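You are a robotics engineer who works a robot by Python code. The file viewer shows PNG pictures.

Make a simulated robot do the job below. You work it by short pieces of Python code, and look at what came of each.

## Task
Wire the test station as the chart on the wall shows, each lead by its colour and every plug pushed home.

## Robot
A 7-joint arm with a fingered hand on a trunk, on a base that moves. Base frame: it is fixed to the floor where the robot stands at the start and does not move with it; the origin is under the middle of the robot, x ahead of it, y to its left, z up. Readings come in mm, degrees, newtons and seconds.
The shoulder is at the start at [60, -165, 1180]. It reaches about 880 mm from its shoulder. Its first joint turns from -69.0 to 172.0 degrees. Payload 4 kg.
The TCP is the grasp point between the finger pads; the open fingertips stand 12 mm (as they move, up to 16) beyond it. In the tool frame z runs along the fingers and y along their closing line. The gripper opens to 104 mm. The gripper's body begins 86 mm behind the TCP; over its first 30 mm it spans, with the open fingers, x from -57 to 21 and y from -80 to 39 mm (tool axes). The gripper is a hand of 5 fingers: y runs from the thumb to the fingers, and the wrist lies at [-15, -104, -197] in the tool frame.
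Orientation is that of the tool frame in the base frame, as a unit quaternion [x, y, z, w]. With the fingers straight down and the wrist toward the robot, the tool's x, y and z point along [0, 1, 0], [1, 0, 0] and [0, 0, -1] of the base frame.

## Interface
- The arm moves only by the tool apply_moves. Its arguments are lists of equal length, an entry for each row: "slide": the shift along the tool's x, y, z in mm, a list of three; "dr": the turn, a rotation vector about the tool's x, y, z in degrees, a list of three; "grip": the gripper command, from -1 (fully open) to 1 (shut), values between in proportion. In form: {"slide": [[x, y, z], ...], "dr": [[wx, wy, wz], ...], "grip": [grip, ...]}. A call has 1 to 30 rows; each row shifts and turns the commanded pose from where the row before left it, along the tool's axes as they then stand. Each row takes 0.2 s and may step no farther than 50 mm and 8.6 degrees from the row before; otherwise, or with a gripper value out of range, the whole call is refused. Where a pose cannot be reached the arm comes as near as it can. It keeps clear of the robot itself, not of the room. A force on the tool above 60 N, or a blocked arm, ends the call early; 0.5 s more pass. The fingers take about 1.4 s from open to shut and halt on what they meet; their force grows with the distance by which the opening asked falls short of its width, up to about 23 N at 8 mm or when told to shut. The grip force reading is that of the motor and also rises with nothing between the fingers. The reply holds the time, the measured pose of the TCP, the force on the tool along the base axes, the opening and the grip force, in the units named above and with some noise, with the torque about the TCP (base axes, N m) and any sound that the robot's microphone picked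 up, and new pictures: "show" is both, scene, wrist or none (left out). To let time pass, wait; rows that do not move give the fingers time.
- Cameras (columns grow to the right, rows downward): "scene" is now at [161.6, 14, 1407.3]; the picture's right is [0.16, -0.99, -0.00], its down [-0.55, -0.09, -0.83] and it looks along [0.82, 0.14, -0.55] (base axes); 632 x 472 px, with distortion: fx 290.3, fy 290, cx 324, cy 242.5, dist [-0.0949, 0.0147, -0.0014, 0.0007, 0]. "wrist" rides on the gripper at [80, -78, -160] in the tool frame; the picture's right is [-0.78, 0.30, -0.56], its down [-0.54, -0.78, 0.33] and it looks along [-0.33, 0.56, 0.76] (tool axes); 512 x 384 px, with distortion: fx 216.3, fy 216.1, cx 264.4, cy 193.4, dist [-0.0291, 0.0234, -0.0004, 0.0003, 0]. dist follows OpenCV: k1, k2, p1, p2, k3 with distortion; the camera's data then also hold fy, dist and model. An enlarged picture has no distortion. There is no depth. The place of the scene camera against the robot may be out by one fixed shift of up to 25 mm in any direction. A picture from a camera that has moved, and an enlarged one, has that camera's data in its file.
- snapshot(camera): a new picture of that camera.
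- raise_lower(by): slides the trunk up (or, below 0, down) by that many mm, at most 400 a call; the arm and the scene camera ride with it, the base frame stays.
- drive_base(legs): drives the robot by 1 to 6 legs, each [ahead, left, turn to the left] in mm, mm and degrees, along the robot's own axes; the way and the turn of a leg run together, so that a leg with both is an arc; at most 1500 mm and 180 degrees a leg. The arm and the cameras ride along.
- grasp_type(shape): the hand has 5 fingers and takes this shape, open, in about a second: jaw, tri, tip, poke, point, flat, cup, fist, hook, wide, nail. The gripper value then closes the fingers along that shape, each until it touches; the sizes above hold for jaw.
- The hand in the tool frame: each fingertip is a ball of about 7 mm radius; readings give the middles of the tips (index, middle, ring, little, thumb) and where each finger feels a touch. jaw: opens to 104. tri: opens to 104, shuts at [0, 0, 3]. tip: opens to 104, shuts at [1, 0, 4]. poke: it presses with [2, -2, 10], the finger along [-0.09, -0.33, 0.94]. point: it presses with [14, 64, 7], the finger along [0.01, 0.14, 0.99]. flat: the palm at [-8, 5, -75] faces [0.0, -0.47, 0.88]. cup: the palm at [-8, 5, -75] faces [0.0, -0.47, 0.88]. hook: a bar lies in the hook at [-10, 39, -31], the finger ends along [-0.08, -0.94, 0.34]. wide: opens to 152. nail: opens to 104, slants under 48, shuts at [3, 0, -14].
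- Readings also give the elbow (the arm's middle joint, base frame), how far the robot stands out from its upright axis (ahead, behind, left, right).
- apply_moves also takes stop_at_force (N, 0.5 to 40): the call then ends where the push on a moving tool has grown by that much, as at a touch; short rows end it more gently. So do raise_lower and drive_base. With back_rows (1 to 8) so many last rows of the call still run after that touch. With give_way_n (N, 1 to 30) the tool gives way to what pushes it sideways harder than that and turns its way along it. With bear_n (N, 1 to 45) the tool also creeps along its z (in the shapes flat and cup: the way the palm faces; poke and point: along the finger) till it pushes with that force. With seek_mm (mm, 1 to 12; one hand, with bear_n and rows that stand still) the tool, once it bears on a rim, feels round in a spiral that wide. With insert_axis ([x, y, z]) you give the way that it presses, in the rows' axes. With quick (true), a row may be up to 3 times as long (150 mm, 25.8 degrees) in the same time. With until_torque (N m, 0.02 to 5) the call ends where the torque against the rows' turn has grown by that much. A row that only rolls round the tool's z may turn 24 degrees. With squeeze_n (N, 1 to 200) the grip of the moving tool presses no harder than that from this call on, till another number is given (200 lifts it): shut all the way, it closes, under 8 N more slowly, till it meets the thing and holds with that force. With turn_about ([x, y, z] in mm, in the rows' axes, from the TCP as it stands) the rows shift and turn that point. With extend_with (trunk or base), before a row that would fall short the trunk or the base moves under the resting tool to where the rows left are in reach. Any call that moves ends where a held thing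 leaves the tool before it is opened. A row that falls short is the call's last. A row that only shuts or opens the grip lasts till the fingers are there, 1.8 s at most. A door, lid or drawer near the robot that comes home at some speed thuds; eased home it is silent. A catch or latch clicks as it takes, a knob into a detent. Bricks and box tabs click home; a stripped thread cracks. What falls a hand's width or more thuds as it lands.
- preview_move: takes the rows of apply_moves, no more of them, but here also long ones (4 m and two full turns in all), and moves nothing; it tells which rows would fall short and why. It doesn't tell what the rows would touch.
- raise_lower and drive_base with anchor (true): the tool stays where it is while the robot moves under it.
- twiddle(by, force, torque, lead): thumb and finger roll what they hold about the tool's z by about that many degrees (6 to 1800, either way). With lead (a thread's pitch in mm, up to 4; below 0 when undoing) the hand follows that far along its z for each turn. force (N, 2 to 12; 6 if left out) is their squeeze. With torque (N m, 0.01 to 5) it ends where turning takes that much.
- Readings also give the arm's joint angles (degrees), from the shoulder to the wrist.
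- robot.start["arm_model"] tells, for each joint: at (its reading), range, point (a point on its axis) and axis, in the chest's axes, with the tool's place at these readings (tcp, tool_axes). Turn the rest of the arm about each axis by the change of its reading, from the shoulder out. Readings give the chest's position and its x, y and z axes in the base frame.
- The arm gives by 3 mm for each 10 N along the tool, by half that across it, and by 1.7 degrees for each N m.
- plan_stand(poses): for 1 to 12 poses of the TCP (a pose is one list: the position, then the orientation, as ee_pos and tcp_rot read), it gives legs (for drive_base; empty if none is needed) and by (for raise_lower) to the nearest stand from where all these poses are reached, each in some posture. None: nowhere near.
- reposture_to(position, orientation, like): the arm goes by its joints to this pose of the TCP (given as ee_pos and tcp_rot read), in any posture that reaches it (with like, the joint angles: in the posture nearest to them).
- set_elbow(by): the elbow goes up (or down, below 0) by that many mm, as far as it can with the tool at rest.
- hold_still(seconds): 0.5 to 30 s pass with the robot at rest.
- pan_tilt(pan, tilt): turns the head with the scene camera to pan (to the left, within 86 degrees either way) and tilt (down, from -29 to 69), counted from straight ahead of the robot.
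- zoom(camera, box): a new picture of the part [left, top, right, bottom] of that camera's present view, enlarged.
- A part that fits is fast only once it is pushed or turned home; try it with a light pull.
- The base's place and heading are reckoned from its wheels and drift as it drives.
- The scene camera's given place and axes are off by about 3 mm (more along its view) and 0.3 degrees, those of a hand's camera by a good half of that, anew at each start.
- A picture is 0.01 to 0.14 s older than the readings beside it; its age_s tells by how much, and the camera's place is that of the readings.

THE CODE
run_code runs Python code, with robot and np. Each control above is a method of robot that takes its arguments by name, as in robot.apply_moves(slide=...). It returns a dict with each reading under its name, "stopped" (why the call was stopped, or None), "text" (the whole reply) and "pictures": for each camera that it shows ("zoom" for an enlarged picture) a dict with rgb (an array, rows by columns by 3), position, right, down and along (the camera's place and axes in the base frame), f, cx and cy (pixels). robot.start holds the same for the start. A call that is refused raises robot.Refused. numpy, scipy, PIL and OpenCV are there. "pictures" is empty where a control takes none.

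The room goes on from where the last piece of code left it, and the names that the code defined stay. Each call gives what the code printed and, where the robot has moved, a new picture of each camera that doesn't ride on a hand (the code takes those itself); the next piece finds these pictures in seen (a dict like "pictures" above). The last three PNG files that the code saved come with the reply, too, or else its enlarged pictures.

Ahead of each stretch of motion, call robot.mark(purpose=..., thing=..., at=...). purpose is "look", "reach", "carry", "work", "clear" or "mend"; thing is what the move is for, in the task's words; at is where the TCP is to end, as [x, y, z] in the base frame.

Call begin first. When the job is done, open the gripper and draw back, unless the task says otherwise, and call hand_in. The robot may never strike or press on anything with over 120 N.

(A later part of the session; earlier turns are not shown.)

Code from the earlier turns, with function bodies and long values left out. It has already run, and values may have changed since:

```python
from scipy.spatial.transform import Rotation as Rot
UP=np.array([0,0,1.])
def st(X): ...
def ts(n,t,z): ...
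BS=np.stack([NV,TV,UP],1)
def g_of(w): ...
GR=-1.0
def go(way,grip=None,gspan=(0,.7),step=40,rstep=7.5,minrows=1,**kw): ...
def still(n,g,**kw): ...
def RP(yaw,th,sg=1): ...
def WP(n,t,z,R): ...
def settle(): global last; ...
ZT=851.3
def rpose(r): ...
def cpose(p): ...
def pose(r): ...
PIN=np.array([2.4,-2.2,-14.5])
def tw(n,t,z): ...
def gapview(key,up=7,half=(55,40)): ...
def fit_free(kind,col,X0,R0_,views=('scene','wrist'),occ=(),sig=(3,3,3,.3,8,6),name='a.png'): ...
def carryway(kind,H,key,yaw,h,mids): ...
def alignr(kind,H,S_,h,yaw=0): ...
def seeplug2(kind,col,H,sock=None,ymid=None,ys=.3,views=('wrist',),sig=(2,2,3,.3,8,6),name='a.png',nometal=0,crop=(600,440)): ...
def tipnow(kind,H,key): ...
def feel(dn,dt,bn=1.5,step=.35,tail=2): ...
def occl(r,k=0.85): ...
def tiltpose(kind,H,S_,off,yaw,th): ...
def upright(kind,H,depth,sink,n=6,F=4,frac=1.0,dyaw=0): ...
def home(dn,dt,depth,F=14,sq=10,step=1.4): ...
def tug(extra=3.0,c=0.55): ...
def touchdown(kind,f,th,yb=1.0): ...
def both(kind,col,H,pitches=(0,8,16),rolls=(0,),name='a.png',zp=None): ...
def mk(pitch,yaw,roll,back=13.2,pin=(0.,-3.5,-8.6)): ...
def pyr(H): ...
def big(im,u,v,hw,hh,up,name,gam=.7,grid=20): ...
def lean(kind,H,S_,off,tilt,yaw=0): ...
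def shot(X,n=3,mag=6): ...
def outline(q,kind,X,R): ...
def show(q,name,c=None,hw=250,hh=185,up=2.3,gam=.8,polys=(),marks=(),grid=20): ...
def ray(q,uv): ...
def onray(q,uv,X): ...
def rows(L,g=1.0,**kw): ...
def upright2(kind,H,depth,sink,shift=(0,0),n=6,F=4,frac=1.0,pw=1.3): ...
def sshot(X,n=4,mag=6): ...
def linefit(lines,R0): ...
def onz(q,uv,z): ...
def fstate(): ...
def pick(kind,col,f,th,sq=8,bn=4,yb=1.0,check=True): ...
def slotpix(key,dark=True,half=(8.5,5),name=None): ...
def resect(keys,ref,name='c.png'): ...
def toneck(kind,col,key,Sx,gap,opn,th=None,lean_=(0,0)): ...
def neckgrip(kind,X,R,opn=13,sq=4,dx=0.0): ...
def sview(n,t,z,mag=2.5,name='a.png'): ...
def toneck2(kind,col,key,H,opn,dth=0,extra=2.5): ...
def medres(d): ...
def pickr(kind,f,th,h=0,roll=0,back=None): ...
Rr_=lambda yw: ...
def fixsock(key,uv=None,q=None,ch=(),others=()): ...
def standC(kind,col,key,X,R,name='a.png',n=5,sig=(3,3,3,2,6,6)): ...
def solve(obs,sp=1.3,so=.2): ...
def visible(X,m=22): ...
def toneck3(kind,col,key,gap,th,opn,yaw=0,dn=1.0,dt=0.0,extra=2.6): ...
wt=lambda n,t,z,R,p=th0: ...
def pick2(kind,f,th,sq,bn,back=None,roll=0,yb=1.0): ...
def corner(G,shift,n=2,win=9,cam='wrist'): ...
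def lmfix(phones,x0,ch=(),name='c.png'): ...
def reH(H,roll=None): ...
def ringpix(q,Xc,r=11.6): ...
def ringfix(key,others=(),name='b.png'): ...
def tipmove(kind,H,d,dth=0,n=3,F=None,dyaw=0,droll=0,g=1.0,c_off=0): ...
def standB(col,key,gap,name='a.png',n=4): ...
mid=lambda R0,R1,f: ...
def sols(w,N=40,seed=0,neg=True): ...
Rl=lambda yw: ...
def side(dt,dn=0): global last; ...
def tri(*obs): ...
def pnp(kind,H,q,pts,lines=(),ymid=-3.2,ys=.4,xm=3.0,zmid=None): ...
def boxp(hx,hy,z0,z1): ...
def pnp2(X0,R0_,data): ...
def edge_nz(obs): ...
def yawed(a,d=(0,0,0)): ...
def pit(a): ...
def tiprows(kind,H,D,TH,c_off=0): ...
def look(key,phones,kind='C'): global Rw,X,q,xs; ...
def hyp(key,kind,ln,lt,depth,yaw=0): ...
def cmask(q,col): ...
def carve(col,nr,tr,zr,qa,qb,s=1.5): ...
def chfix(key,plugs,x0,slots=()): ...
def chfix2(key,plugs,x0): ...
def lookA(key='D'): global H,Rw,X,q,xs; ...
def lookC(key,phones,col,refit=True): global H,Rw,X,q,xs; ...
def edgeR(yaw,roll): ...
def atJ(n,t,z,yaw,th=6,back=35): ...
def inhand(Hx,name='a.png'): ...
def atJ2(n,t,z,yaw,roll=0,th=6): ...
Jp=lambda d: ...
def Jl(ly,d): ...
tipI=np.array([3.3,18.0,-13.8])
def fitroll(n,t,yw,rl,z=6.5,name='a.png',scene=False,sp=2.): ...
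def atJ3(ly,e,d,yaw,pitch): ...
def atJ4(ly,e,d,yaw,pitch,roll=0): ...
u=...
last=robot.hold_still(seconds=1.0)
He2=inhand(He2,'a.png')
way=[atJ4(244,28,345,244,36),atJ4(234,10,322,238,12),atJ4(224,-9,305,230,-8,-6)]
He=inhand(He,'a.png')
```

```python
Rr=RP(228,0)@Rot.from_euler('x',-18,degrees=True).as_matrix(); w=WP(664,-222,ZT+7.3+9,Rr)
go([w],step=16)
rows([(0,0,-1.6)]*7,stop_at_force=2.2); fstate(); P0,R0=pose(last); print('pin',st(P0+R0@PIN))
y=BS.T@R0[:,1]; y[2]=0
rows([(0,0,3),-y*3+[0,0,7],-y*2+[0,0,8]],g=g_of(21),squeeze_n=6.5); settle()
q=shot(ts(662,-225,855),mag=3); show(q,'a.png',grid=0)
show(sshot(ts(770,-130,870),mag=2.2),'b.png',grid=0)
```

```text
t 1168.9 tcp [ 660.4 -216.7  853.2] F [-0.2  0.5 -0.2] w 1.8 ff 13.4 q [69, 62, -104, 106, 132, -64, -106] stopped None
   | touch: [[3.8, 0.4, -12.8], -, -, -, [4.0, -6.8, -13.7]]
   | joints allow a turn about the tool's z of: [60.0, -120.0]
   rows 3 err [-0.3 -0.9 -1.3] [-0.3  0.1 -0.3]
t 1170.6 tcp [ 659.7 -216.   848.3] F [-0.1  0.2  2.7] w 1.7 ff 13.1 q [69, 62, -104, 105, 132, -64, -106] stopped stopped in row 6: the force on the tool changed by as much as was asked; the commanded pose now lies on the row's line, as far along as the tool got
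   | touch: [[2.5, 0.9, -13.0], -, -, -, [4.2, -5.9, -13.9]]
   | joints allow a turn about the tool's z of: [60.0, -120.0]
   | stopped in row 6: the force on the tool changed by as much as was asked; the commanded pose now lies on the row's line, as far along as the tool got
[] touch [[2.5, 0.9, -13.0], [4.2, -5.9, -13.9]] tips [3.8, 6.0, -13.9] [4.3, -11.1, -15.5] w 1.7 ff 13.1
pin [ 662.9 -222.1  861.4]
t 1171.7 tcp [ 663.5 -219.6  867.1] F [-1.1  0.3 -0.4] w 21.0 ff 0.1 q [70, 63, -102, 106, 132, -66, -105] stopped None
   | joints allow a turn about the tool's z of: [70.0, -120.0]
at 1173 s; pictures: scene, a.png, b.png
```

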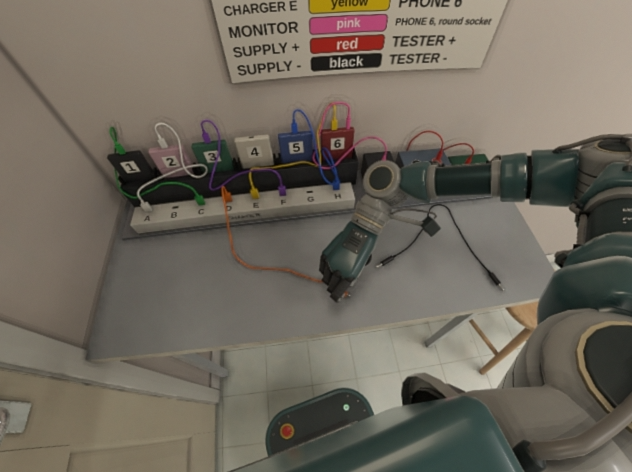

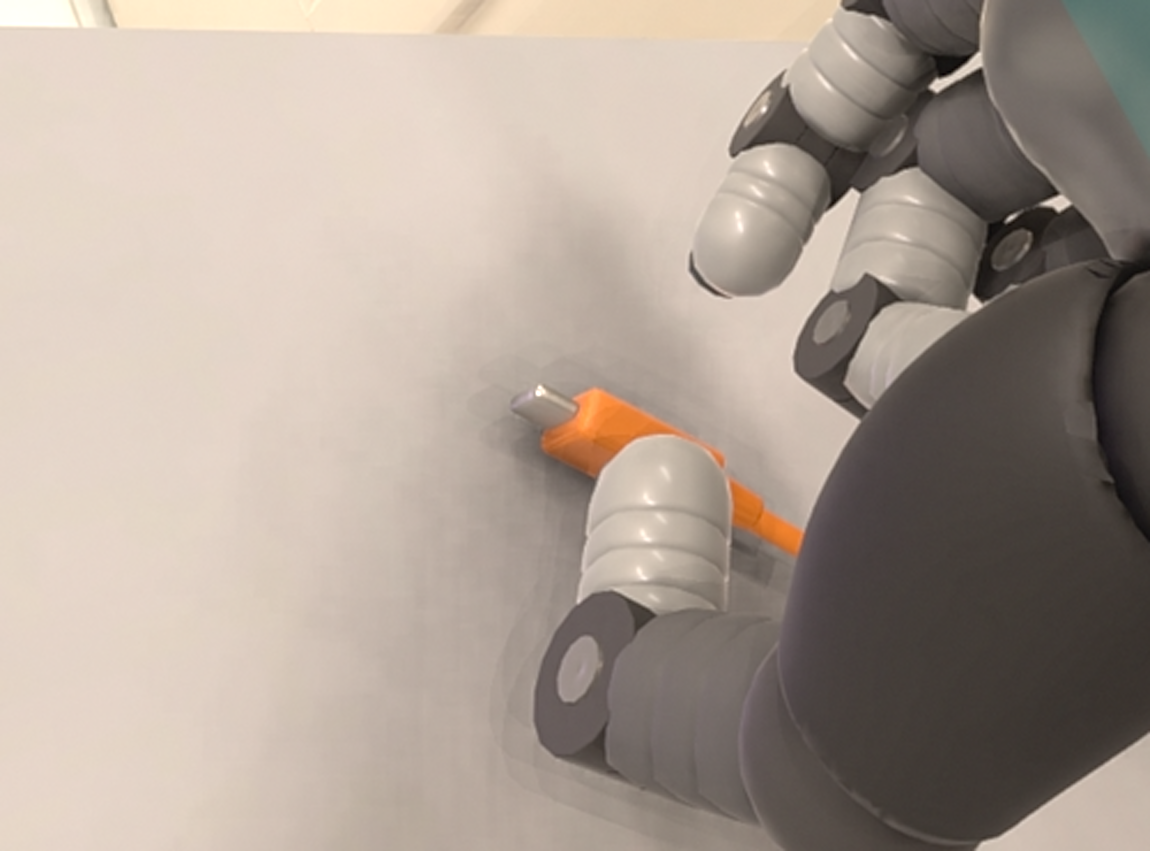

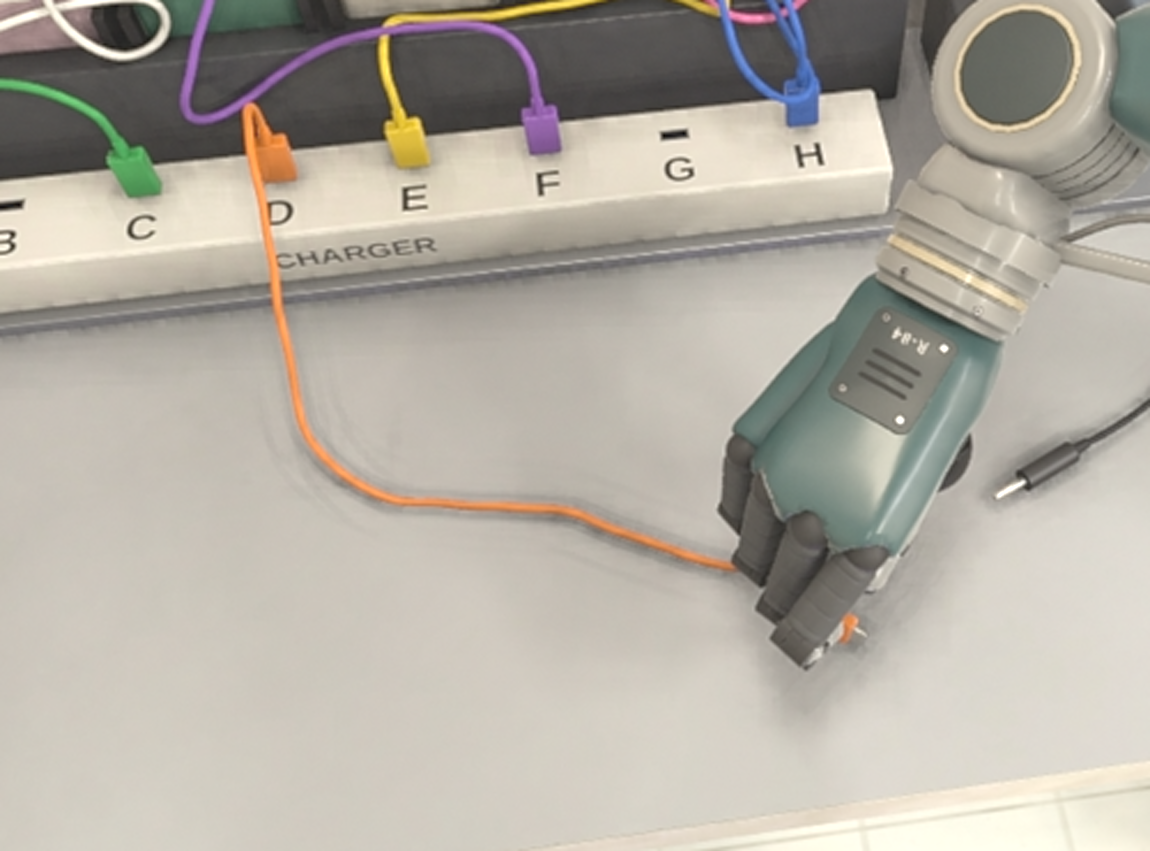

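```python
for rl in (75,55):
    X,R,o=fitroll(660,-228,228,rl,z=6.6,scene=False,sp=8)
show(shot(ts(672,-215,858),mag=6),'b.png',grid=0)
show(sshot(ts(680,-200,858),mag=6),'c.png',grid=0)
```

```text
fit d [-0.1 -0.7  2.3 -2.3 -0.8  3.6] n 63 med 0.48 px
n,t,z,yaw,pitch,roll [ 661.8 -229.5  858.   227.7   -3.7   72.7]
fit d [-0.1 -1.4  1.9 17.6 -1.4  3.4] n 62 med 0.47 px
n,t,z,yaw,pitch,roll [ 661.8 -229.5  858.   227.7   -3.7   72.6]
at 1173 s; pictures: a.png, b.png, c.png
```

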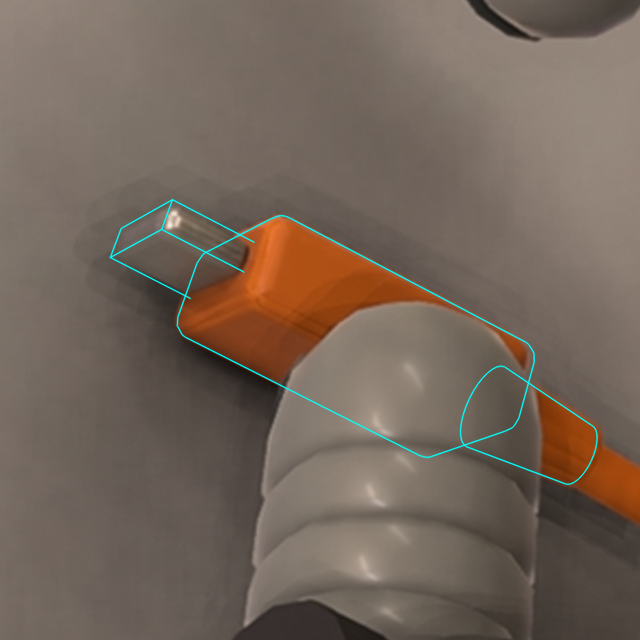

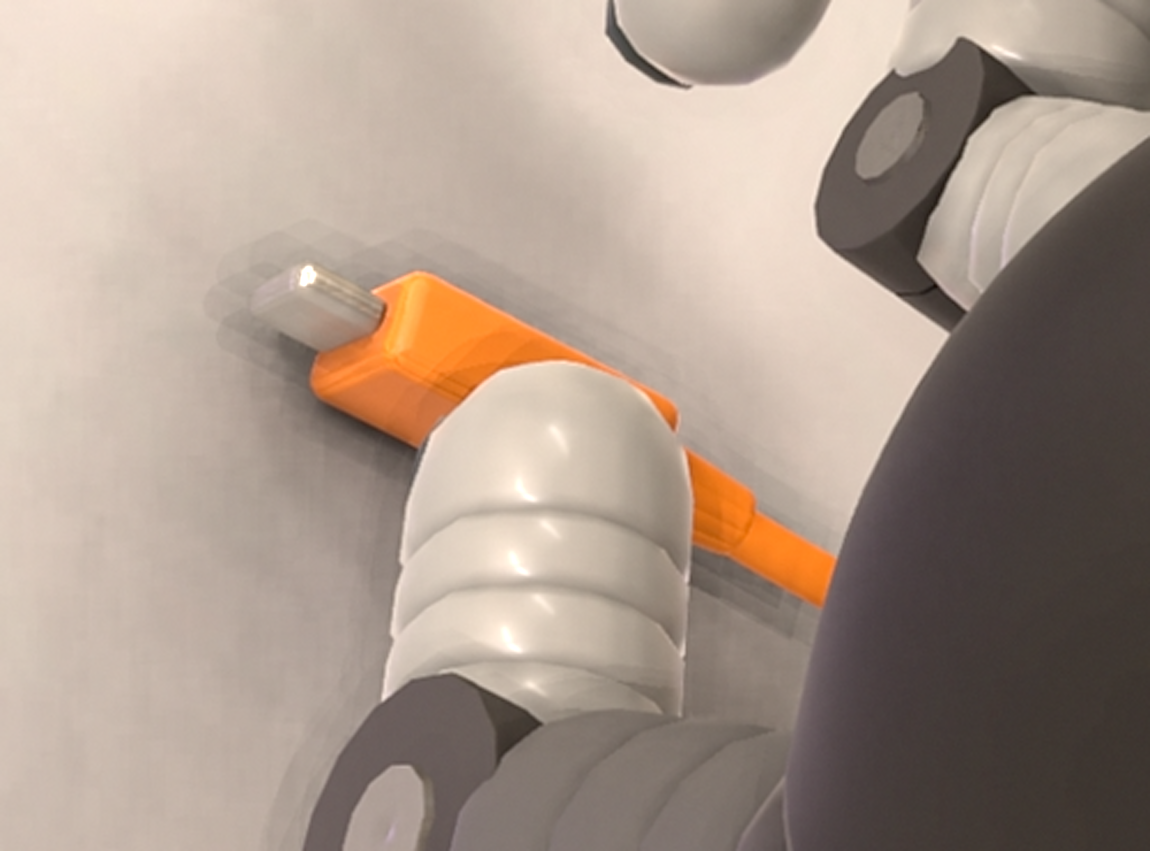

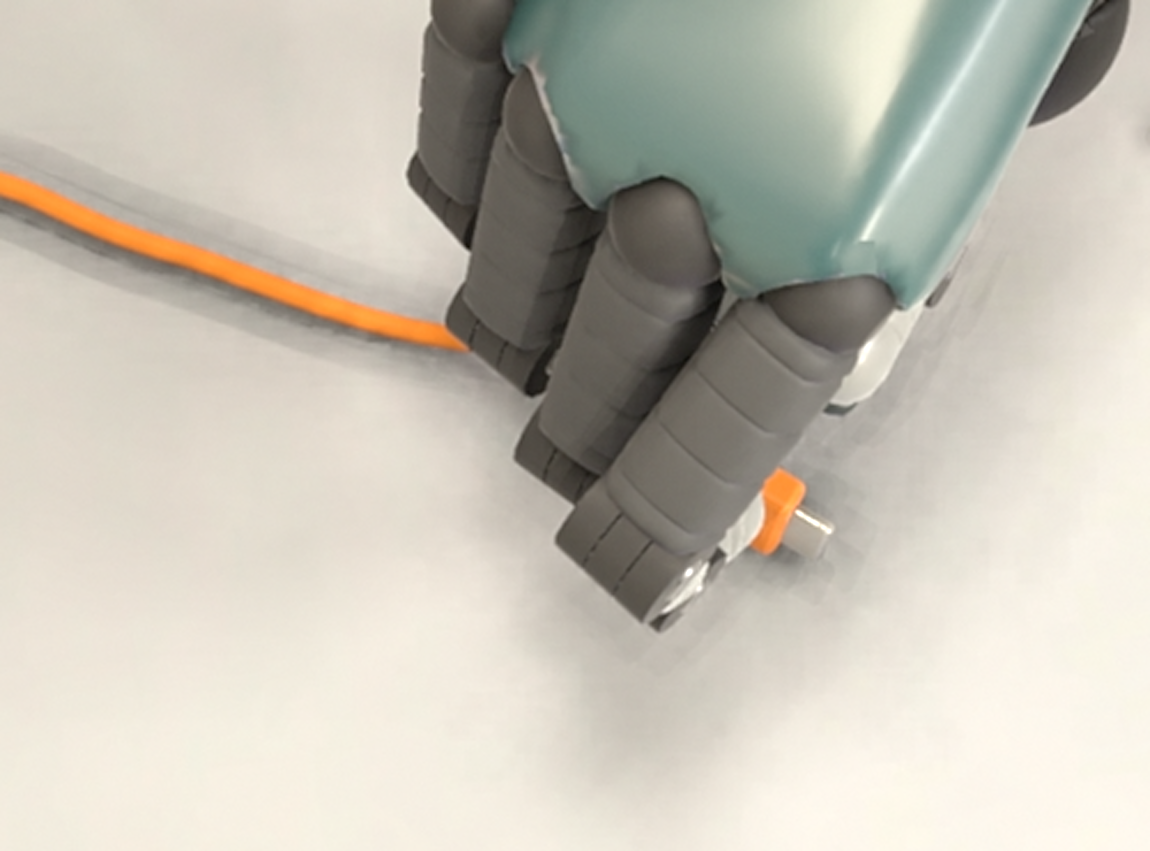

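```python
yw=228.; a_=np.array([np.cos(np.radians(yw)),np.sin(np.radians(yw)),0]); pd=np.array([np.cos(np.radians(yw+90)),np.sin(np.radians(yw+90)),0])
piv=np.array([661.8,-229.5,ZT])-a_*12+pd*0.6
Rn=RP(yw+2,5)@Rot.from_euler('x',3,degrees=True).as_matrix()
c=piv-pd*14.5+[0,0,10.5]; w=(ts(*c)-Rn@tipI,Rn)
robot.mark(purpose='mend',thing='orange lead, small plug: tip it flat',at=w[0].tolist())
go([(ts(*(c-pd*2+[0,0,9]))-Rn@tipI,mid(pose(last)[1],Rn,.8)),w],step=8,rstep=6)
P0,R0=pose(last); cI=st(P0+R0@np.array(last['fingertips'][0])); s0=((cI-piv)@pd,cI[2]-ZT); print('index rel pivot',s0)
pts=np.array([s0,(-11.5,12),(-9,14.3),(-6,16.8),(-2.5,18.2),(0.5,17.8),(3.5,16.8),(6.3,15.2),(8.7,13.4),(9.5,12.8)]); dd=np.diff(pts,axis=0)
rows([pd*d[0]+[0,0,d[1]] for d in dd],g=GR,stop_at_force=3); settle(); fstate()
X,R,o=fitroll(668,-235,228,10,z=3.8,scene=False)
P0,R0=pose(last); I_=P0+R0@np.array(last['fingertips'][0]); print('index centre in plug frame',R.T@(I_-X),st(I_))
show(shot(ts(675,-225,856),mag=5),'b.png',grid=0)
```

```text
t 1174.2 tcp [ 675.8 -222.5  848.3] F [0.  0.8 0.6] w 21.7 ff 0.1 q [79, 58, -109, 114, 109, -62, -82] stopped None
   | joints allow a turn about the tool's z of: [160.0, -160.0]
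   rows 5 err [ 0.6 -1.  -0.5] [ 0.1 -0.   0.2]
index rel pivot (np.float64(-12.643201796384995), np.float64(9.85637188515841))
t 1176.8 tcp [ 692.2 -236.1  851.2] F [ 0.5 -0.9 -0.3] w 21.7 ff 0.0 q [79, 59, -108, 111, 111, -64, -86] stopped None
   | joints allow a turn about the tool's z of: [200.0, -150.0]
['mean force: [-0.1, 0.01, 0.22]'] touch [] tips [3.0, 17.3, -13.6] [3.0, -19.0, -14.9] w 21.7 ff 0.0
fit d [-1.8  0.8 -0.2 -3.5  1.9  3.9] n 101 med 0.40 px
n,t,z,yaw,pitch,roll [ 668.6 -233.1  855.1  223.8    1.3    6.5]
index centre in plug frame [-10.7  -1.9  -9. ] [ 677.  -226.2  864.1]
at 1177 s; pictures: scene, a.png, b.png
```

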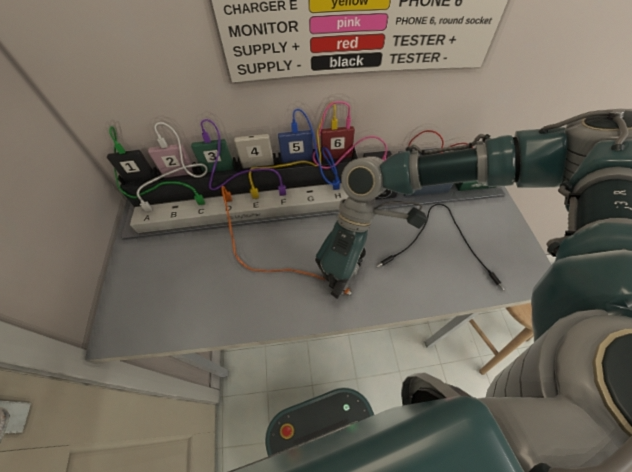

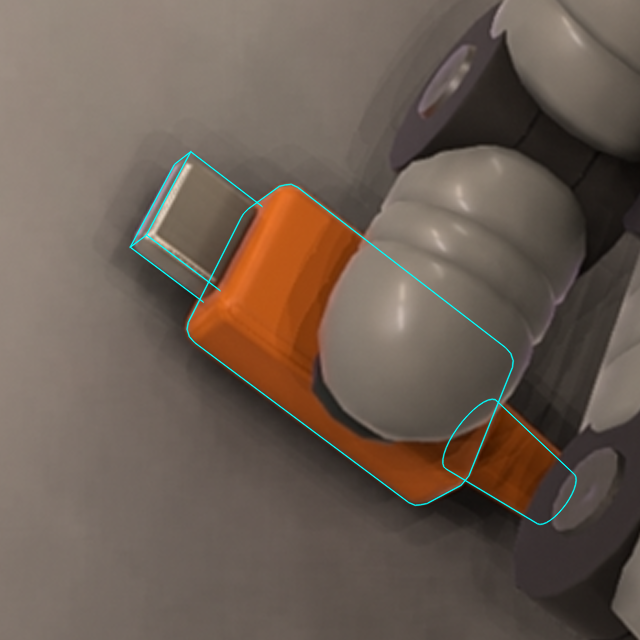

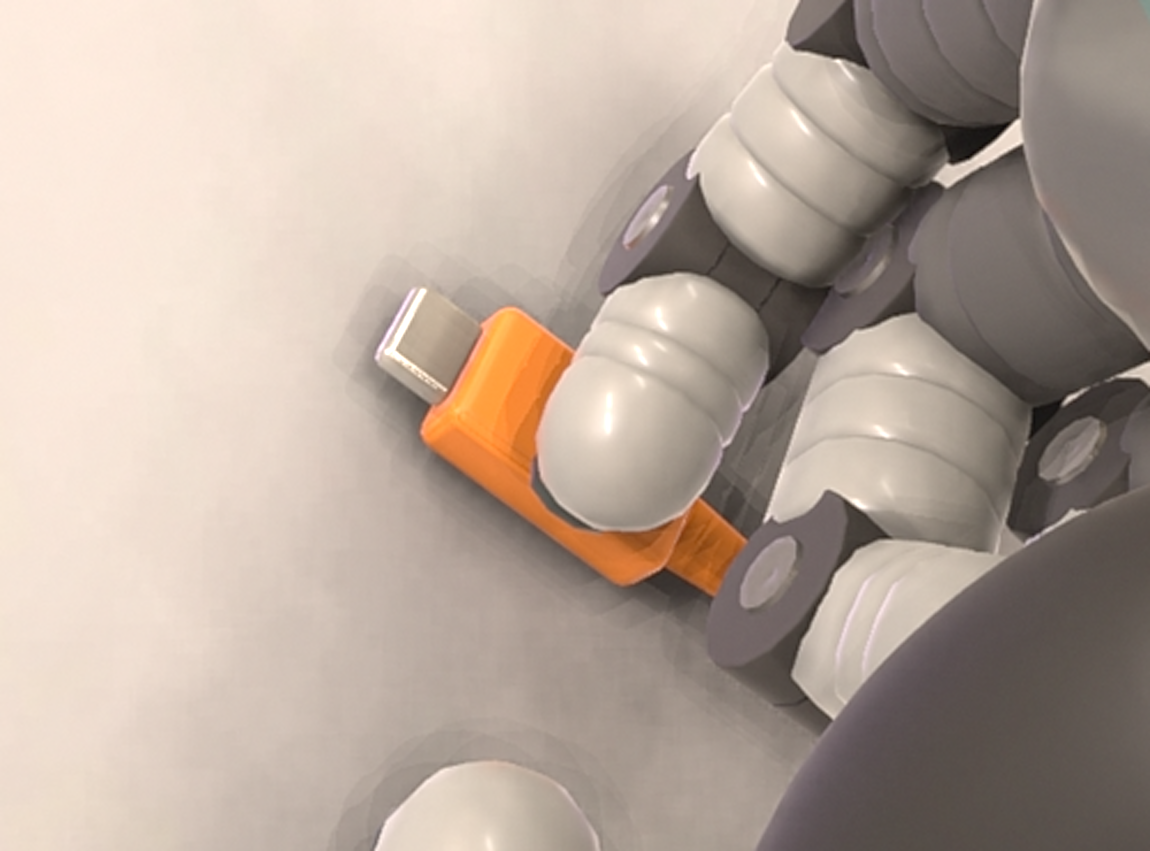

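```python
rows([(0,0,2)]*2,g=GR); settle()
X,R,o=fitroll(668.6,-233.1,224,10,z=3.8,scene=False)
P0,R0=pose(last); I_=P0+R0@np.array(last['fingertips'][0]); print('index centre in plug frame',R.T@(I_-X),st(I_))
show(shot(ts(675,-225,856),mag=5),'b.png',grid=0)
```

```text
t 1178.2 tcp [ 691.3 -235.5  854.7] F [ 0.3 -0.2 -0.8] w 21.7 ff 0.0 q [79, 59, -108, 111, 111, -65, -86] stopped None
   | joints allow a turn about the tool's z of: [200.0, -150.0]
fit d [ 0.4  2.2 -1.6 11.6  0.   2.6] n 100 med 0.41 px
n,t,z,yaw,pitch,roll [ 666.6 -231.6  856.3  221.5   -0.7   21.6]
index centre in plug frame [-11.4  -5.6  -9.7] [ 676.1 -225.4  867.5]
at 1179 s; pictures: scene, a.png, b.png
```

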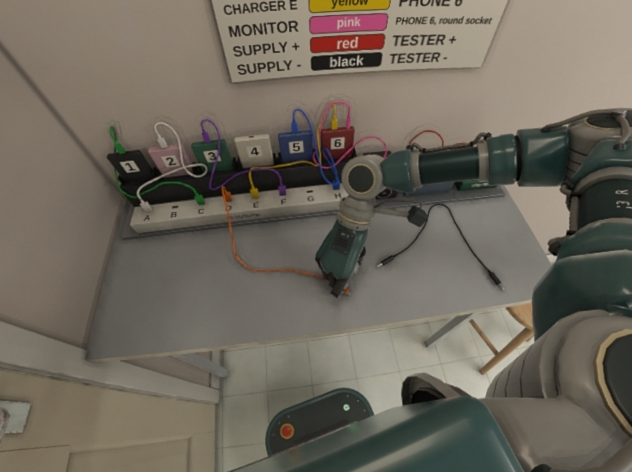

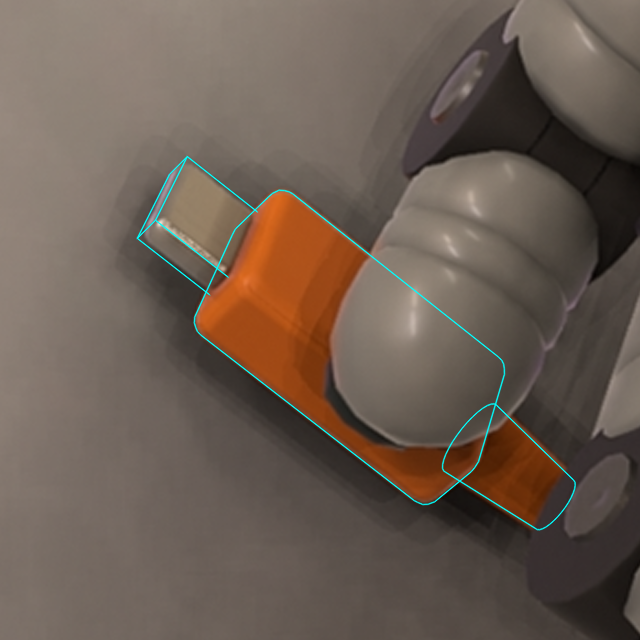

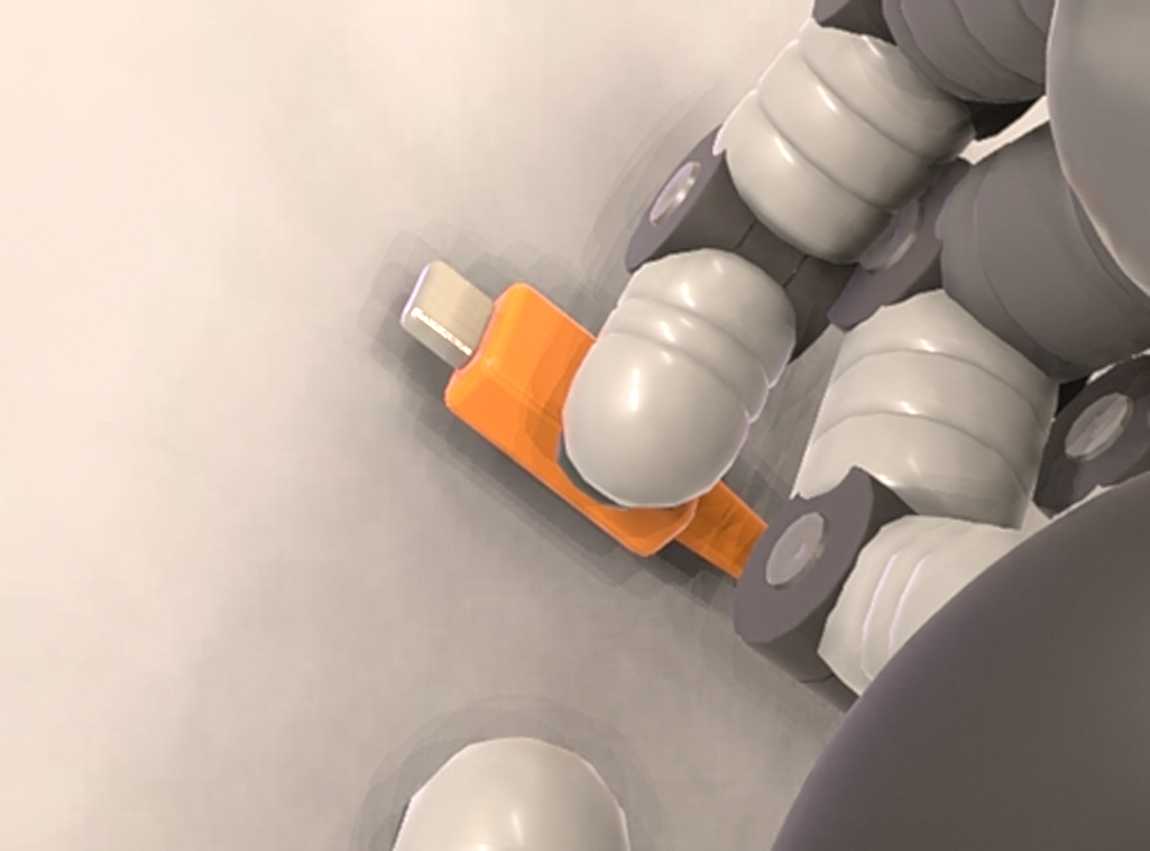

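```python
f=(663.5,-229.5,224.0); wh=pickr('C',f,6,14,0,13); P0,R0=pose(last)
robot.mark(purpose='mend',thing='orange lead, small plug',at=wh[0].tolist())
go([(P0+UP*6,R0),wh],step=6); settle()
for rl in (40,70): X,R,o=fitroll(663.5,-229.5,224,rl,z=6.3,scene=False,sp=8)
show(shot(ts(672,-218,856),mag=5),'b.png',grid=0)
show(sshot(ts(700,-180,860),mag=4),'c.png',grid=0)
```

```text
t 1180.5 tcp [ 673.1 -220.3  858.2] F [-0.8  0.3 -0.1] w 21.7 ff 0.0 q [78, 60, -107, 114, 112, -61, -80] stopped None
   | joints allow a turn about the tool's z of: [190.0, -150.0]
   rows 7 err [ 1.2 -2.   0.3] [-0.2 -0.2  0.6]
fit d [  0.4  -2.6   3.7 -17.2  -1.4   4.7] n 100 med 0.47 px
n,t,z,yaw,pitch,roll [ 666.3 -232.9  856.4  220.7   -3.6   22.7]
fit d [-1.5 -0.7  0.9 -4.9  9.1 -1.6] n 55 med 1.03 px
n,t,z,yaw,pitch,roll [ 665.3 -229.2  857.9  216.2    5.    65.4]
at 1181 s; pictures: scene, a.png, b.png, c.png
```

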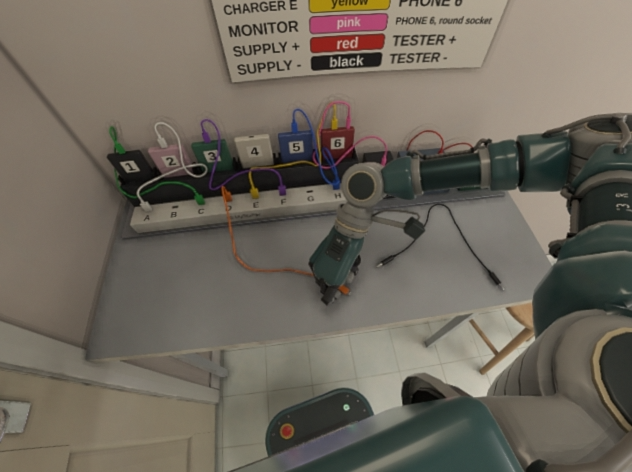

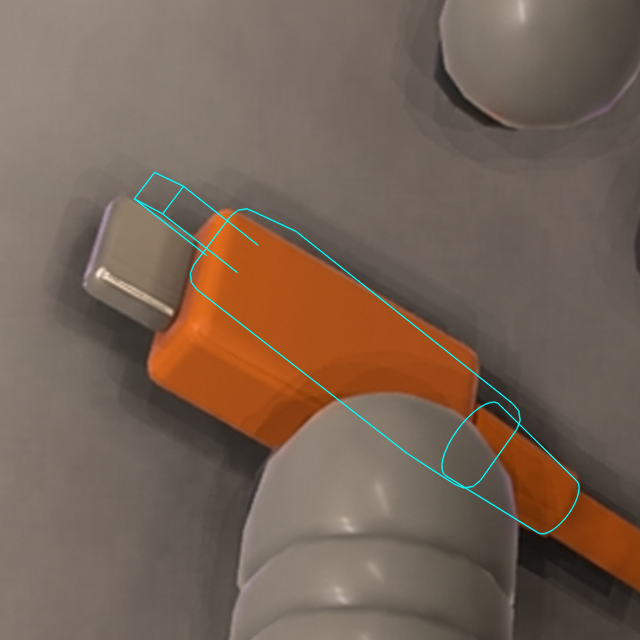

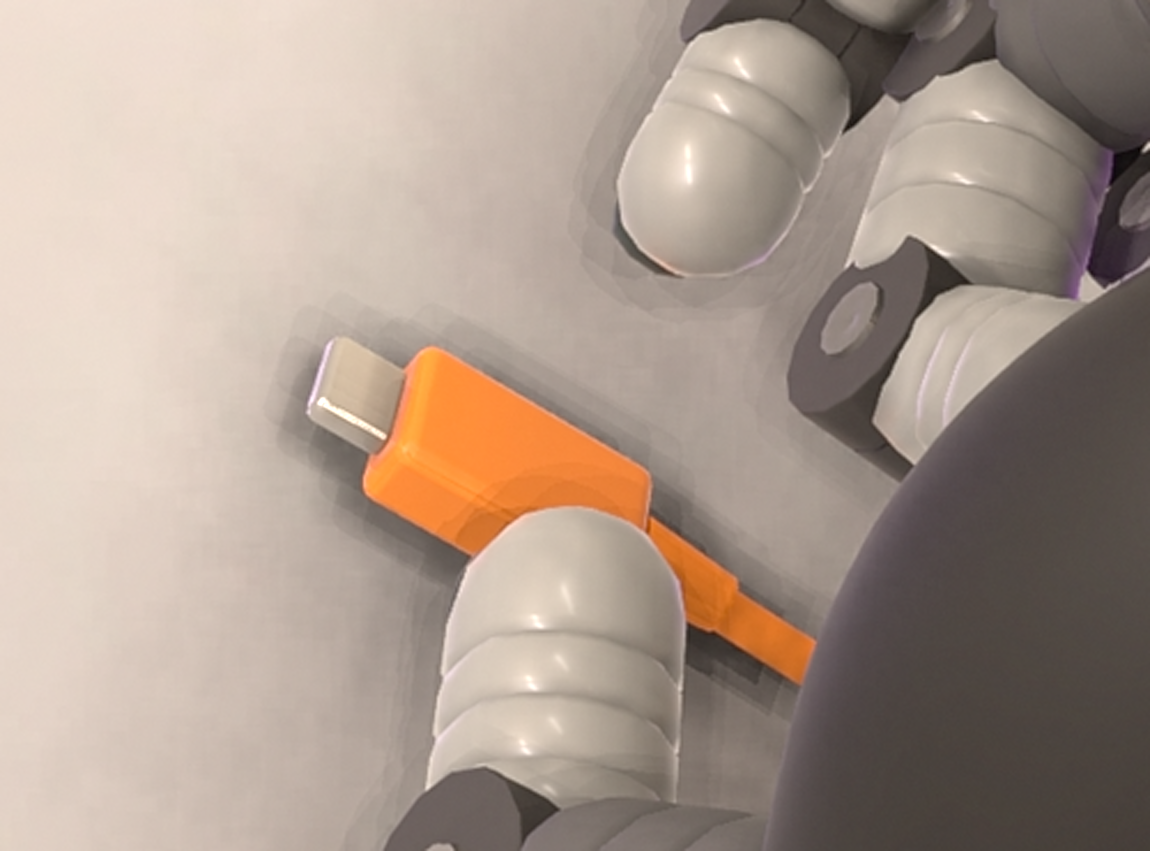

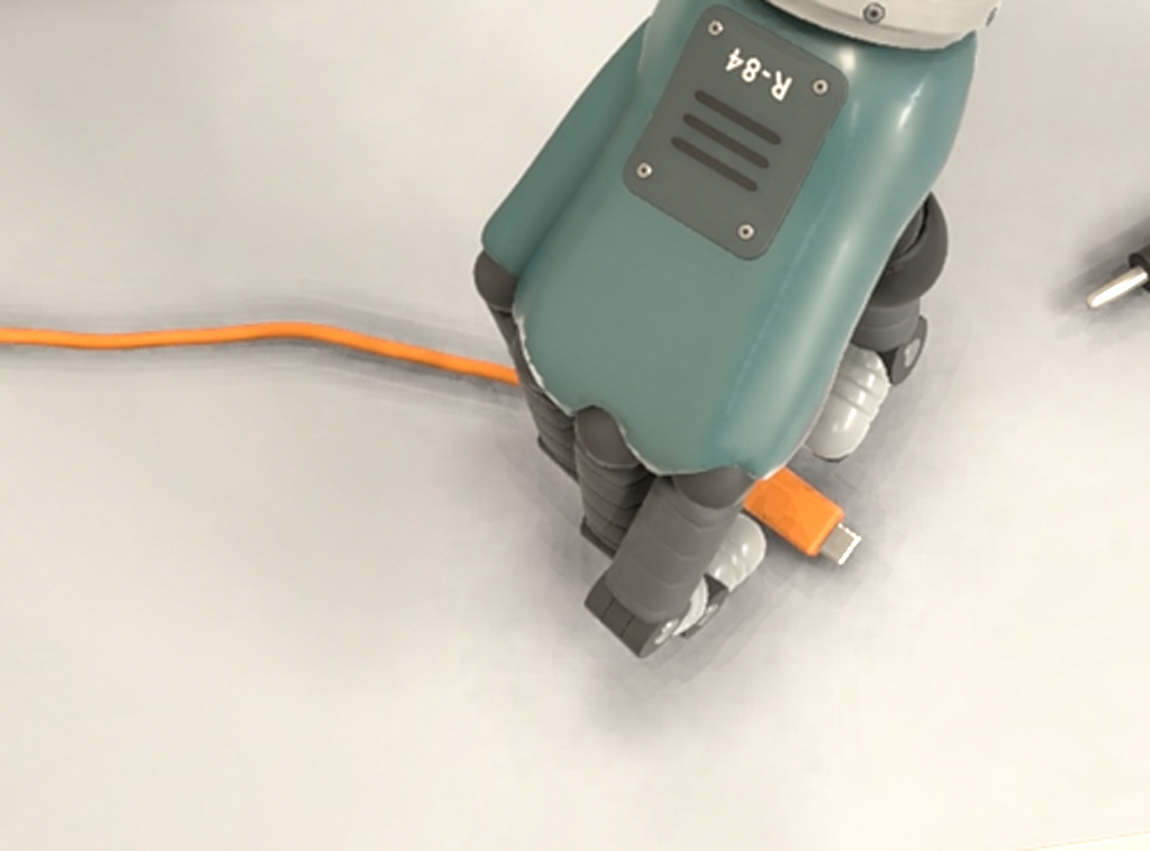

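```python
X,R,o=fitroll(666.3,-232.9,221,22,z=5.2,scene=False,sp=6)
X2,R2,o2=fitroll(666.3,-232.9,221,22,z=5.2,scene=True,sp=6,name='b.png')
f=(o[0],o[1],o[3])
w=pickr('C',f,5,6.5,11,15.0); print(st(w[0]))
robot.mark(purpose='reach',thing='orange lead, small plug',at=w[0].tolist())
```

```text
fit d [ 0.   0.   0.1  0.8 -1.9  0.1] n 98 med 0.49 px
n,t,z,yaw,pitch,roll [ 666.3 -232.9  856.4  221.6   -1.8   22.8]
fit d [-0.4  1.4  1.2 -2.9 -0.2 -1. ] n 200 med 0.38 px
n,t,z,yaw,pitch,roll [ 666.1 -232.   854.9  222.     0.1   19.1]
[ 678.7 -222.7  850.3]
at 1181 s; pictures: a.png, b.png
```

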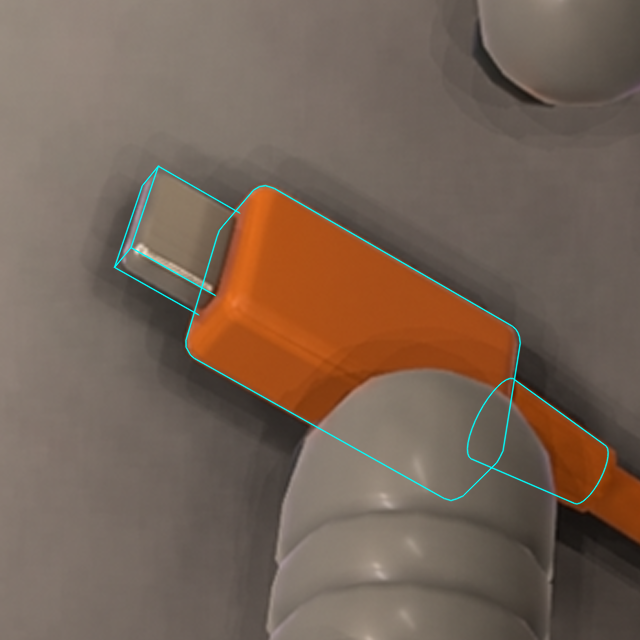

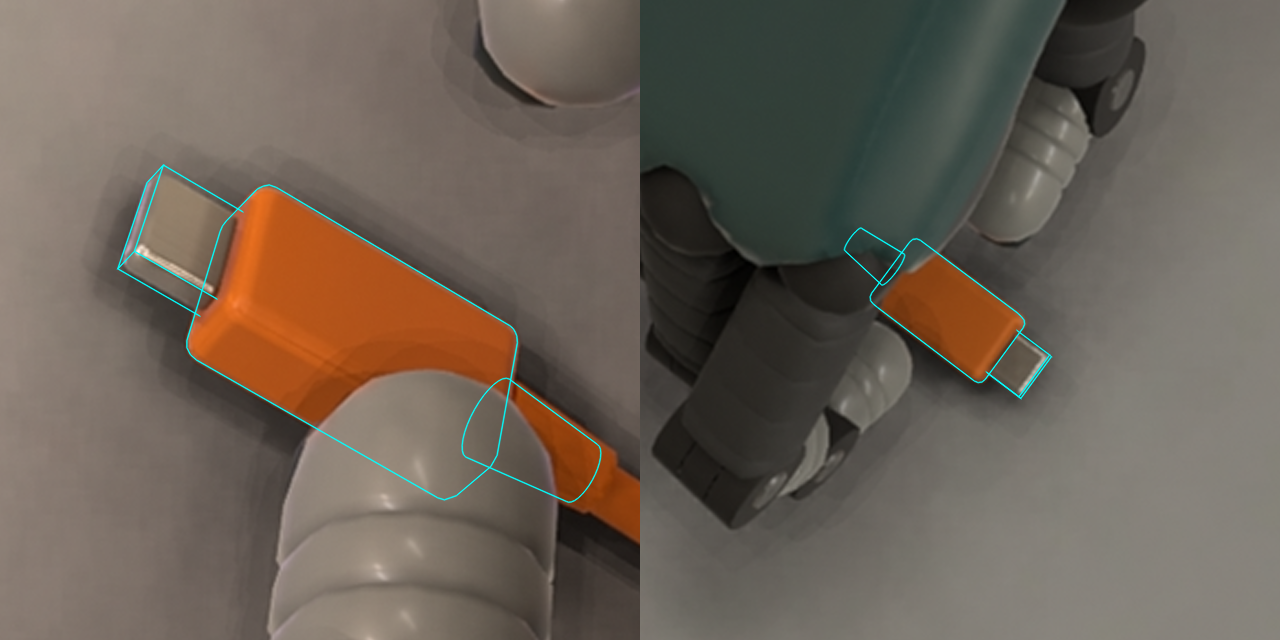

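```python
f=(666.2,-232.6,221.8); w=pickr('C',f,5,7.5,11,15.0)
go([w],grip=g_of(17),step=6,rstep=5)
rows([(0,0,-1.5)]*7,g=GR,stop_at_force=2.0); fstate()
show(shot(ts(675,-224,856),mag=5),'a.png',grid=0)
P0,R0=pose(last); print([ (R.T@(P0+R0@np.array(last['fingertips'][i])-X)).round(1) for i in (0,4)])
```

```text
t 1182.1 tcp [ 679.7 -221.6  852.1] F [-1.  -0.9  0.3] w 17.1 ff 0.1 q [81, 58, -111, 118, 99, -58, -66] stopped None
   | joints allow a turn about the tool's z of: [140.0, -170.0]
   rows 3 err [1.  0.8 0.8] [0.2 0.3 0.2]
t 1183.9 tcp [ 679.5 -221.9  846.1] F [-0.6  0.8  2.6] w 17.1 ff 0.1 q [80, 57, -111, 118, 99, -58, -66] stopped stopped in row 6: the force on the tool changed by as much as was asked; the commanded pose now lies on the row's line, as far along as the tool got
   | touch: [[5.7, 20.1, -6.8], -, -, -, -]
   | joints allow a turn about the tool's z of: [140.0, -170.0]
   | stopped in row 6: the force on the tool changed by as much as was asked; the commanded pose now lies on the row's line, as far along as the tool got
[] touch [[5.7, 20.1, -6.8]] tips [2.5, 16.4, -13.7] [3.3, -15.5, -14.5] w 17.1 ff 0.1
[array([-15.5,  16.7,  -6.8]), array([-15.7, -14.7,  -0.8])]
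at 1184 s; pictures: scene, a.png
```

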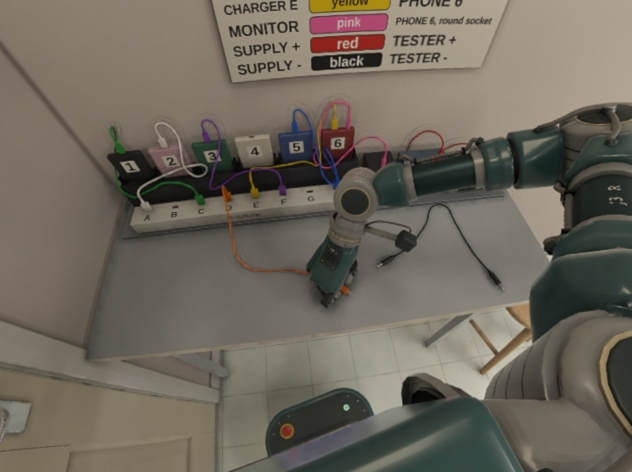

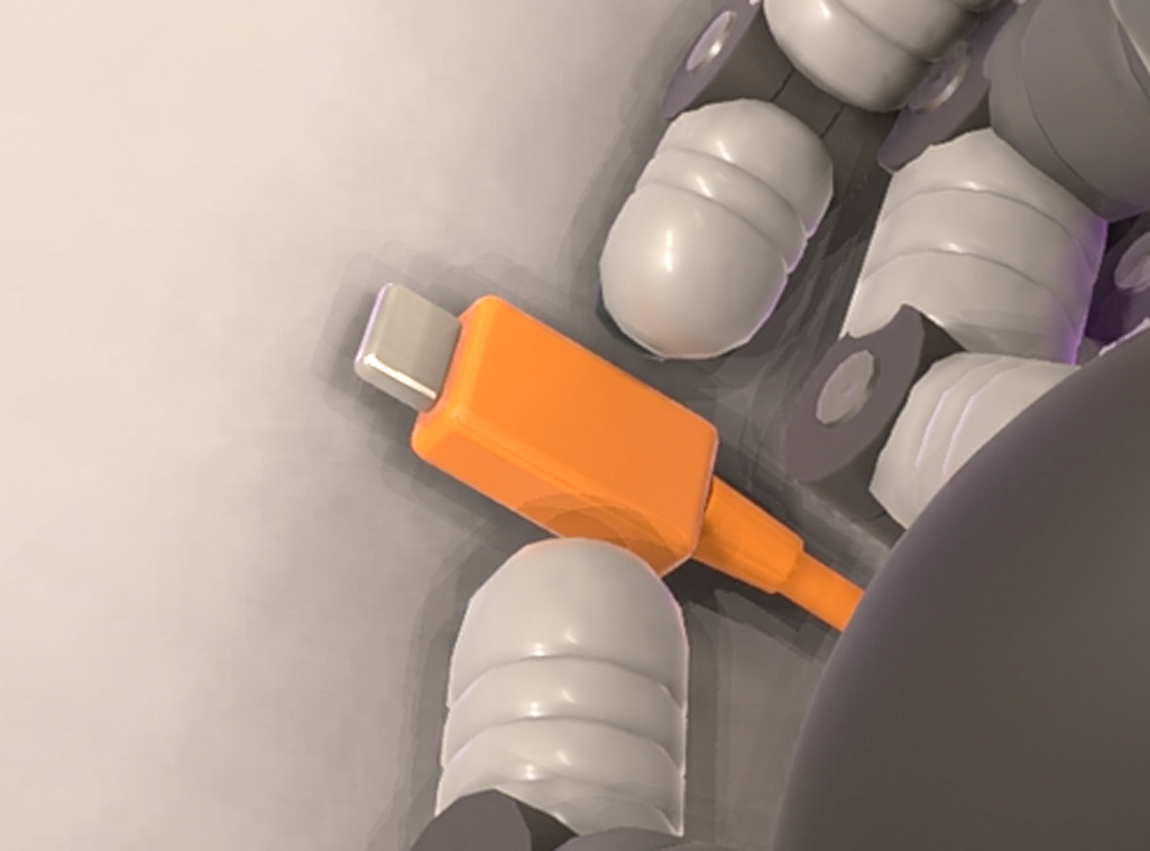

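```python
pd=np.array([np.cos(np.radians(221.8+90)),np.sin(np.radians(221.8+90)),0])
rows([pd*2.0+[0,0,-.2]],g=GR)
Rr=rpose(last)[1]; still(3,1.0,squeeze_n=2,bear_n=2.3,insert_axis=(Rr.T@-UP).tolist()); fstate()
X,R,o=fitroll(666.2,-232.6,221.8,22,z=5.2,scene=False,sp=6)
P0,R0=pose(last); print([ (R.T@(P0+R0@np.array(last['fingertips'][i])-X)).round(1) for i in (0,4)])
show(shot(ts(675,-224,856),mag=5),'b.png',grid=0)
```

```text
t 1184.4 tcp [ 680.5 -223.3  845.5] F [0.7 1.2 3.3] w 16.0 ff 0.1 q [80, 58, -111, 118, 99, -58, -67] stopped None
   | touch: [[4.7, 20.4, -6.6], -, -, -, -]
   | joints allow a turn about the tool's z of: [140.0, -170.0]
t 1186.5 tcp [ 680.4 -224.2  846.4] F [-0.3 -1.   1.7] w 8.3 ff 1.7 q [80, 57, -111, 118, 99, -58, -67] stopped None
   | mean force: [-0.13, -0.79, 3.16]
   | touch: [[0.3, 3.8, -8.7], -, -, -, [0.7, -7.0, -9.4]]
   | joints allow a turn about the tool's z of: [140.0, -170.0]
['mean force: [-0.13, -0.79, 3.16]'] touch [[0.3, 3.8, -8.7], [0.7, -7.0, -9.4]] tips [4.0, 9.9, -13.8] [2.5, -14.6, -14.5] w 8.3 ff 1.7
fit d [-0.3 -4.6  2.9 -9.5 -1.5  2.3] n 111 med 0.35 px
n,t,z,yaw,pitch,roll [ 670.  -236.4  855.6  220.1   -2.1   12.4]
[array([-12.6,  13.9,  -5.5]), array([-15.5, -10.4,  -5.2])]
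at 1187 s; pictures: scene, a.png, b.png
```

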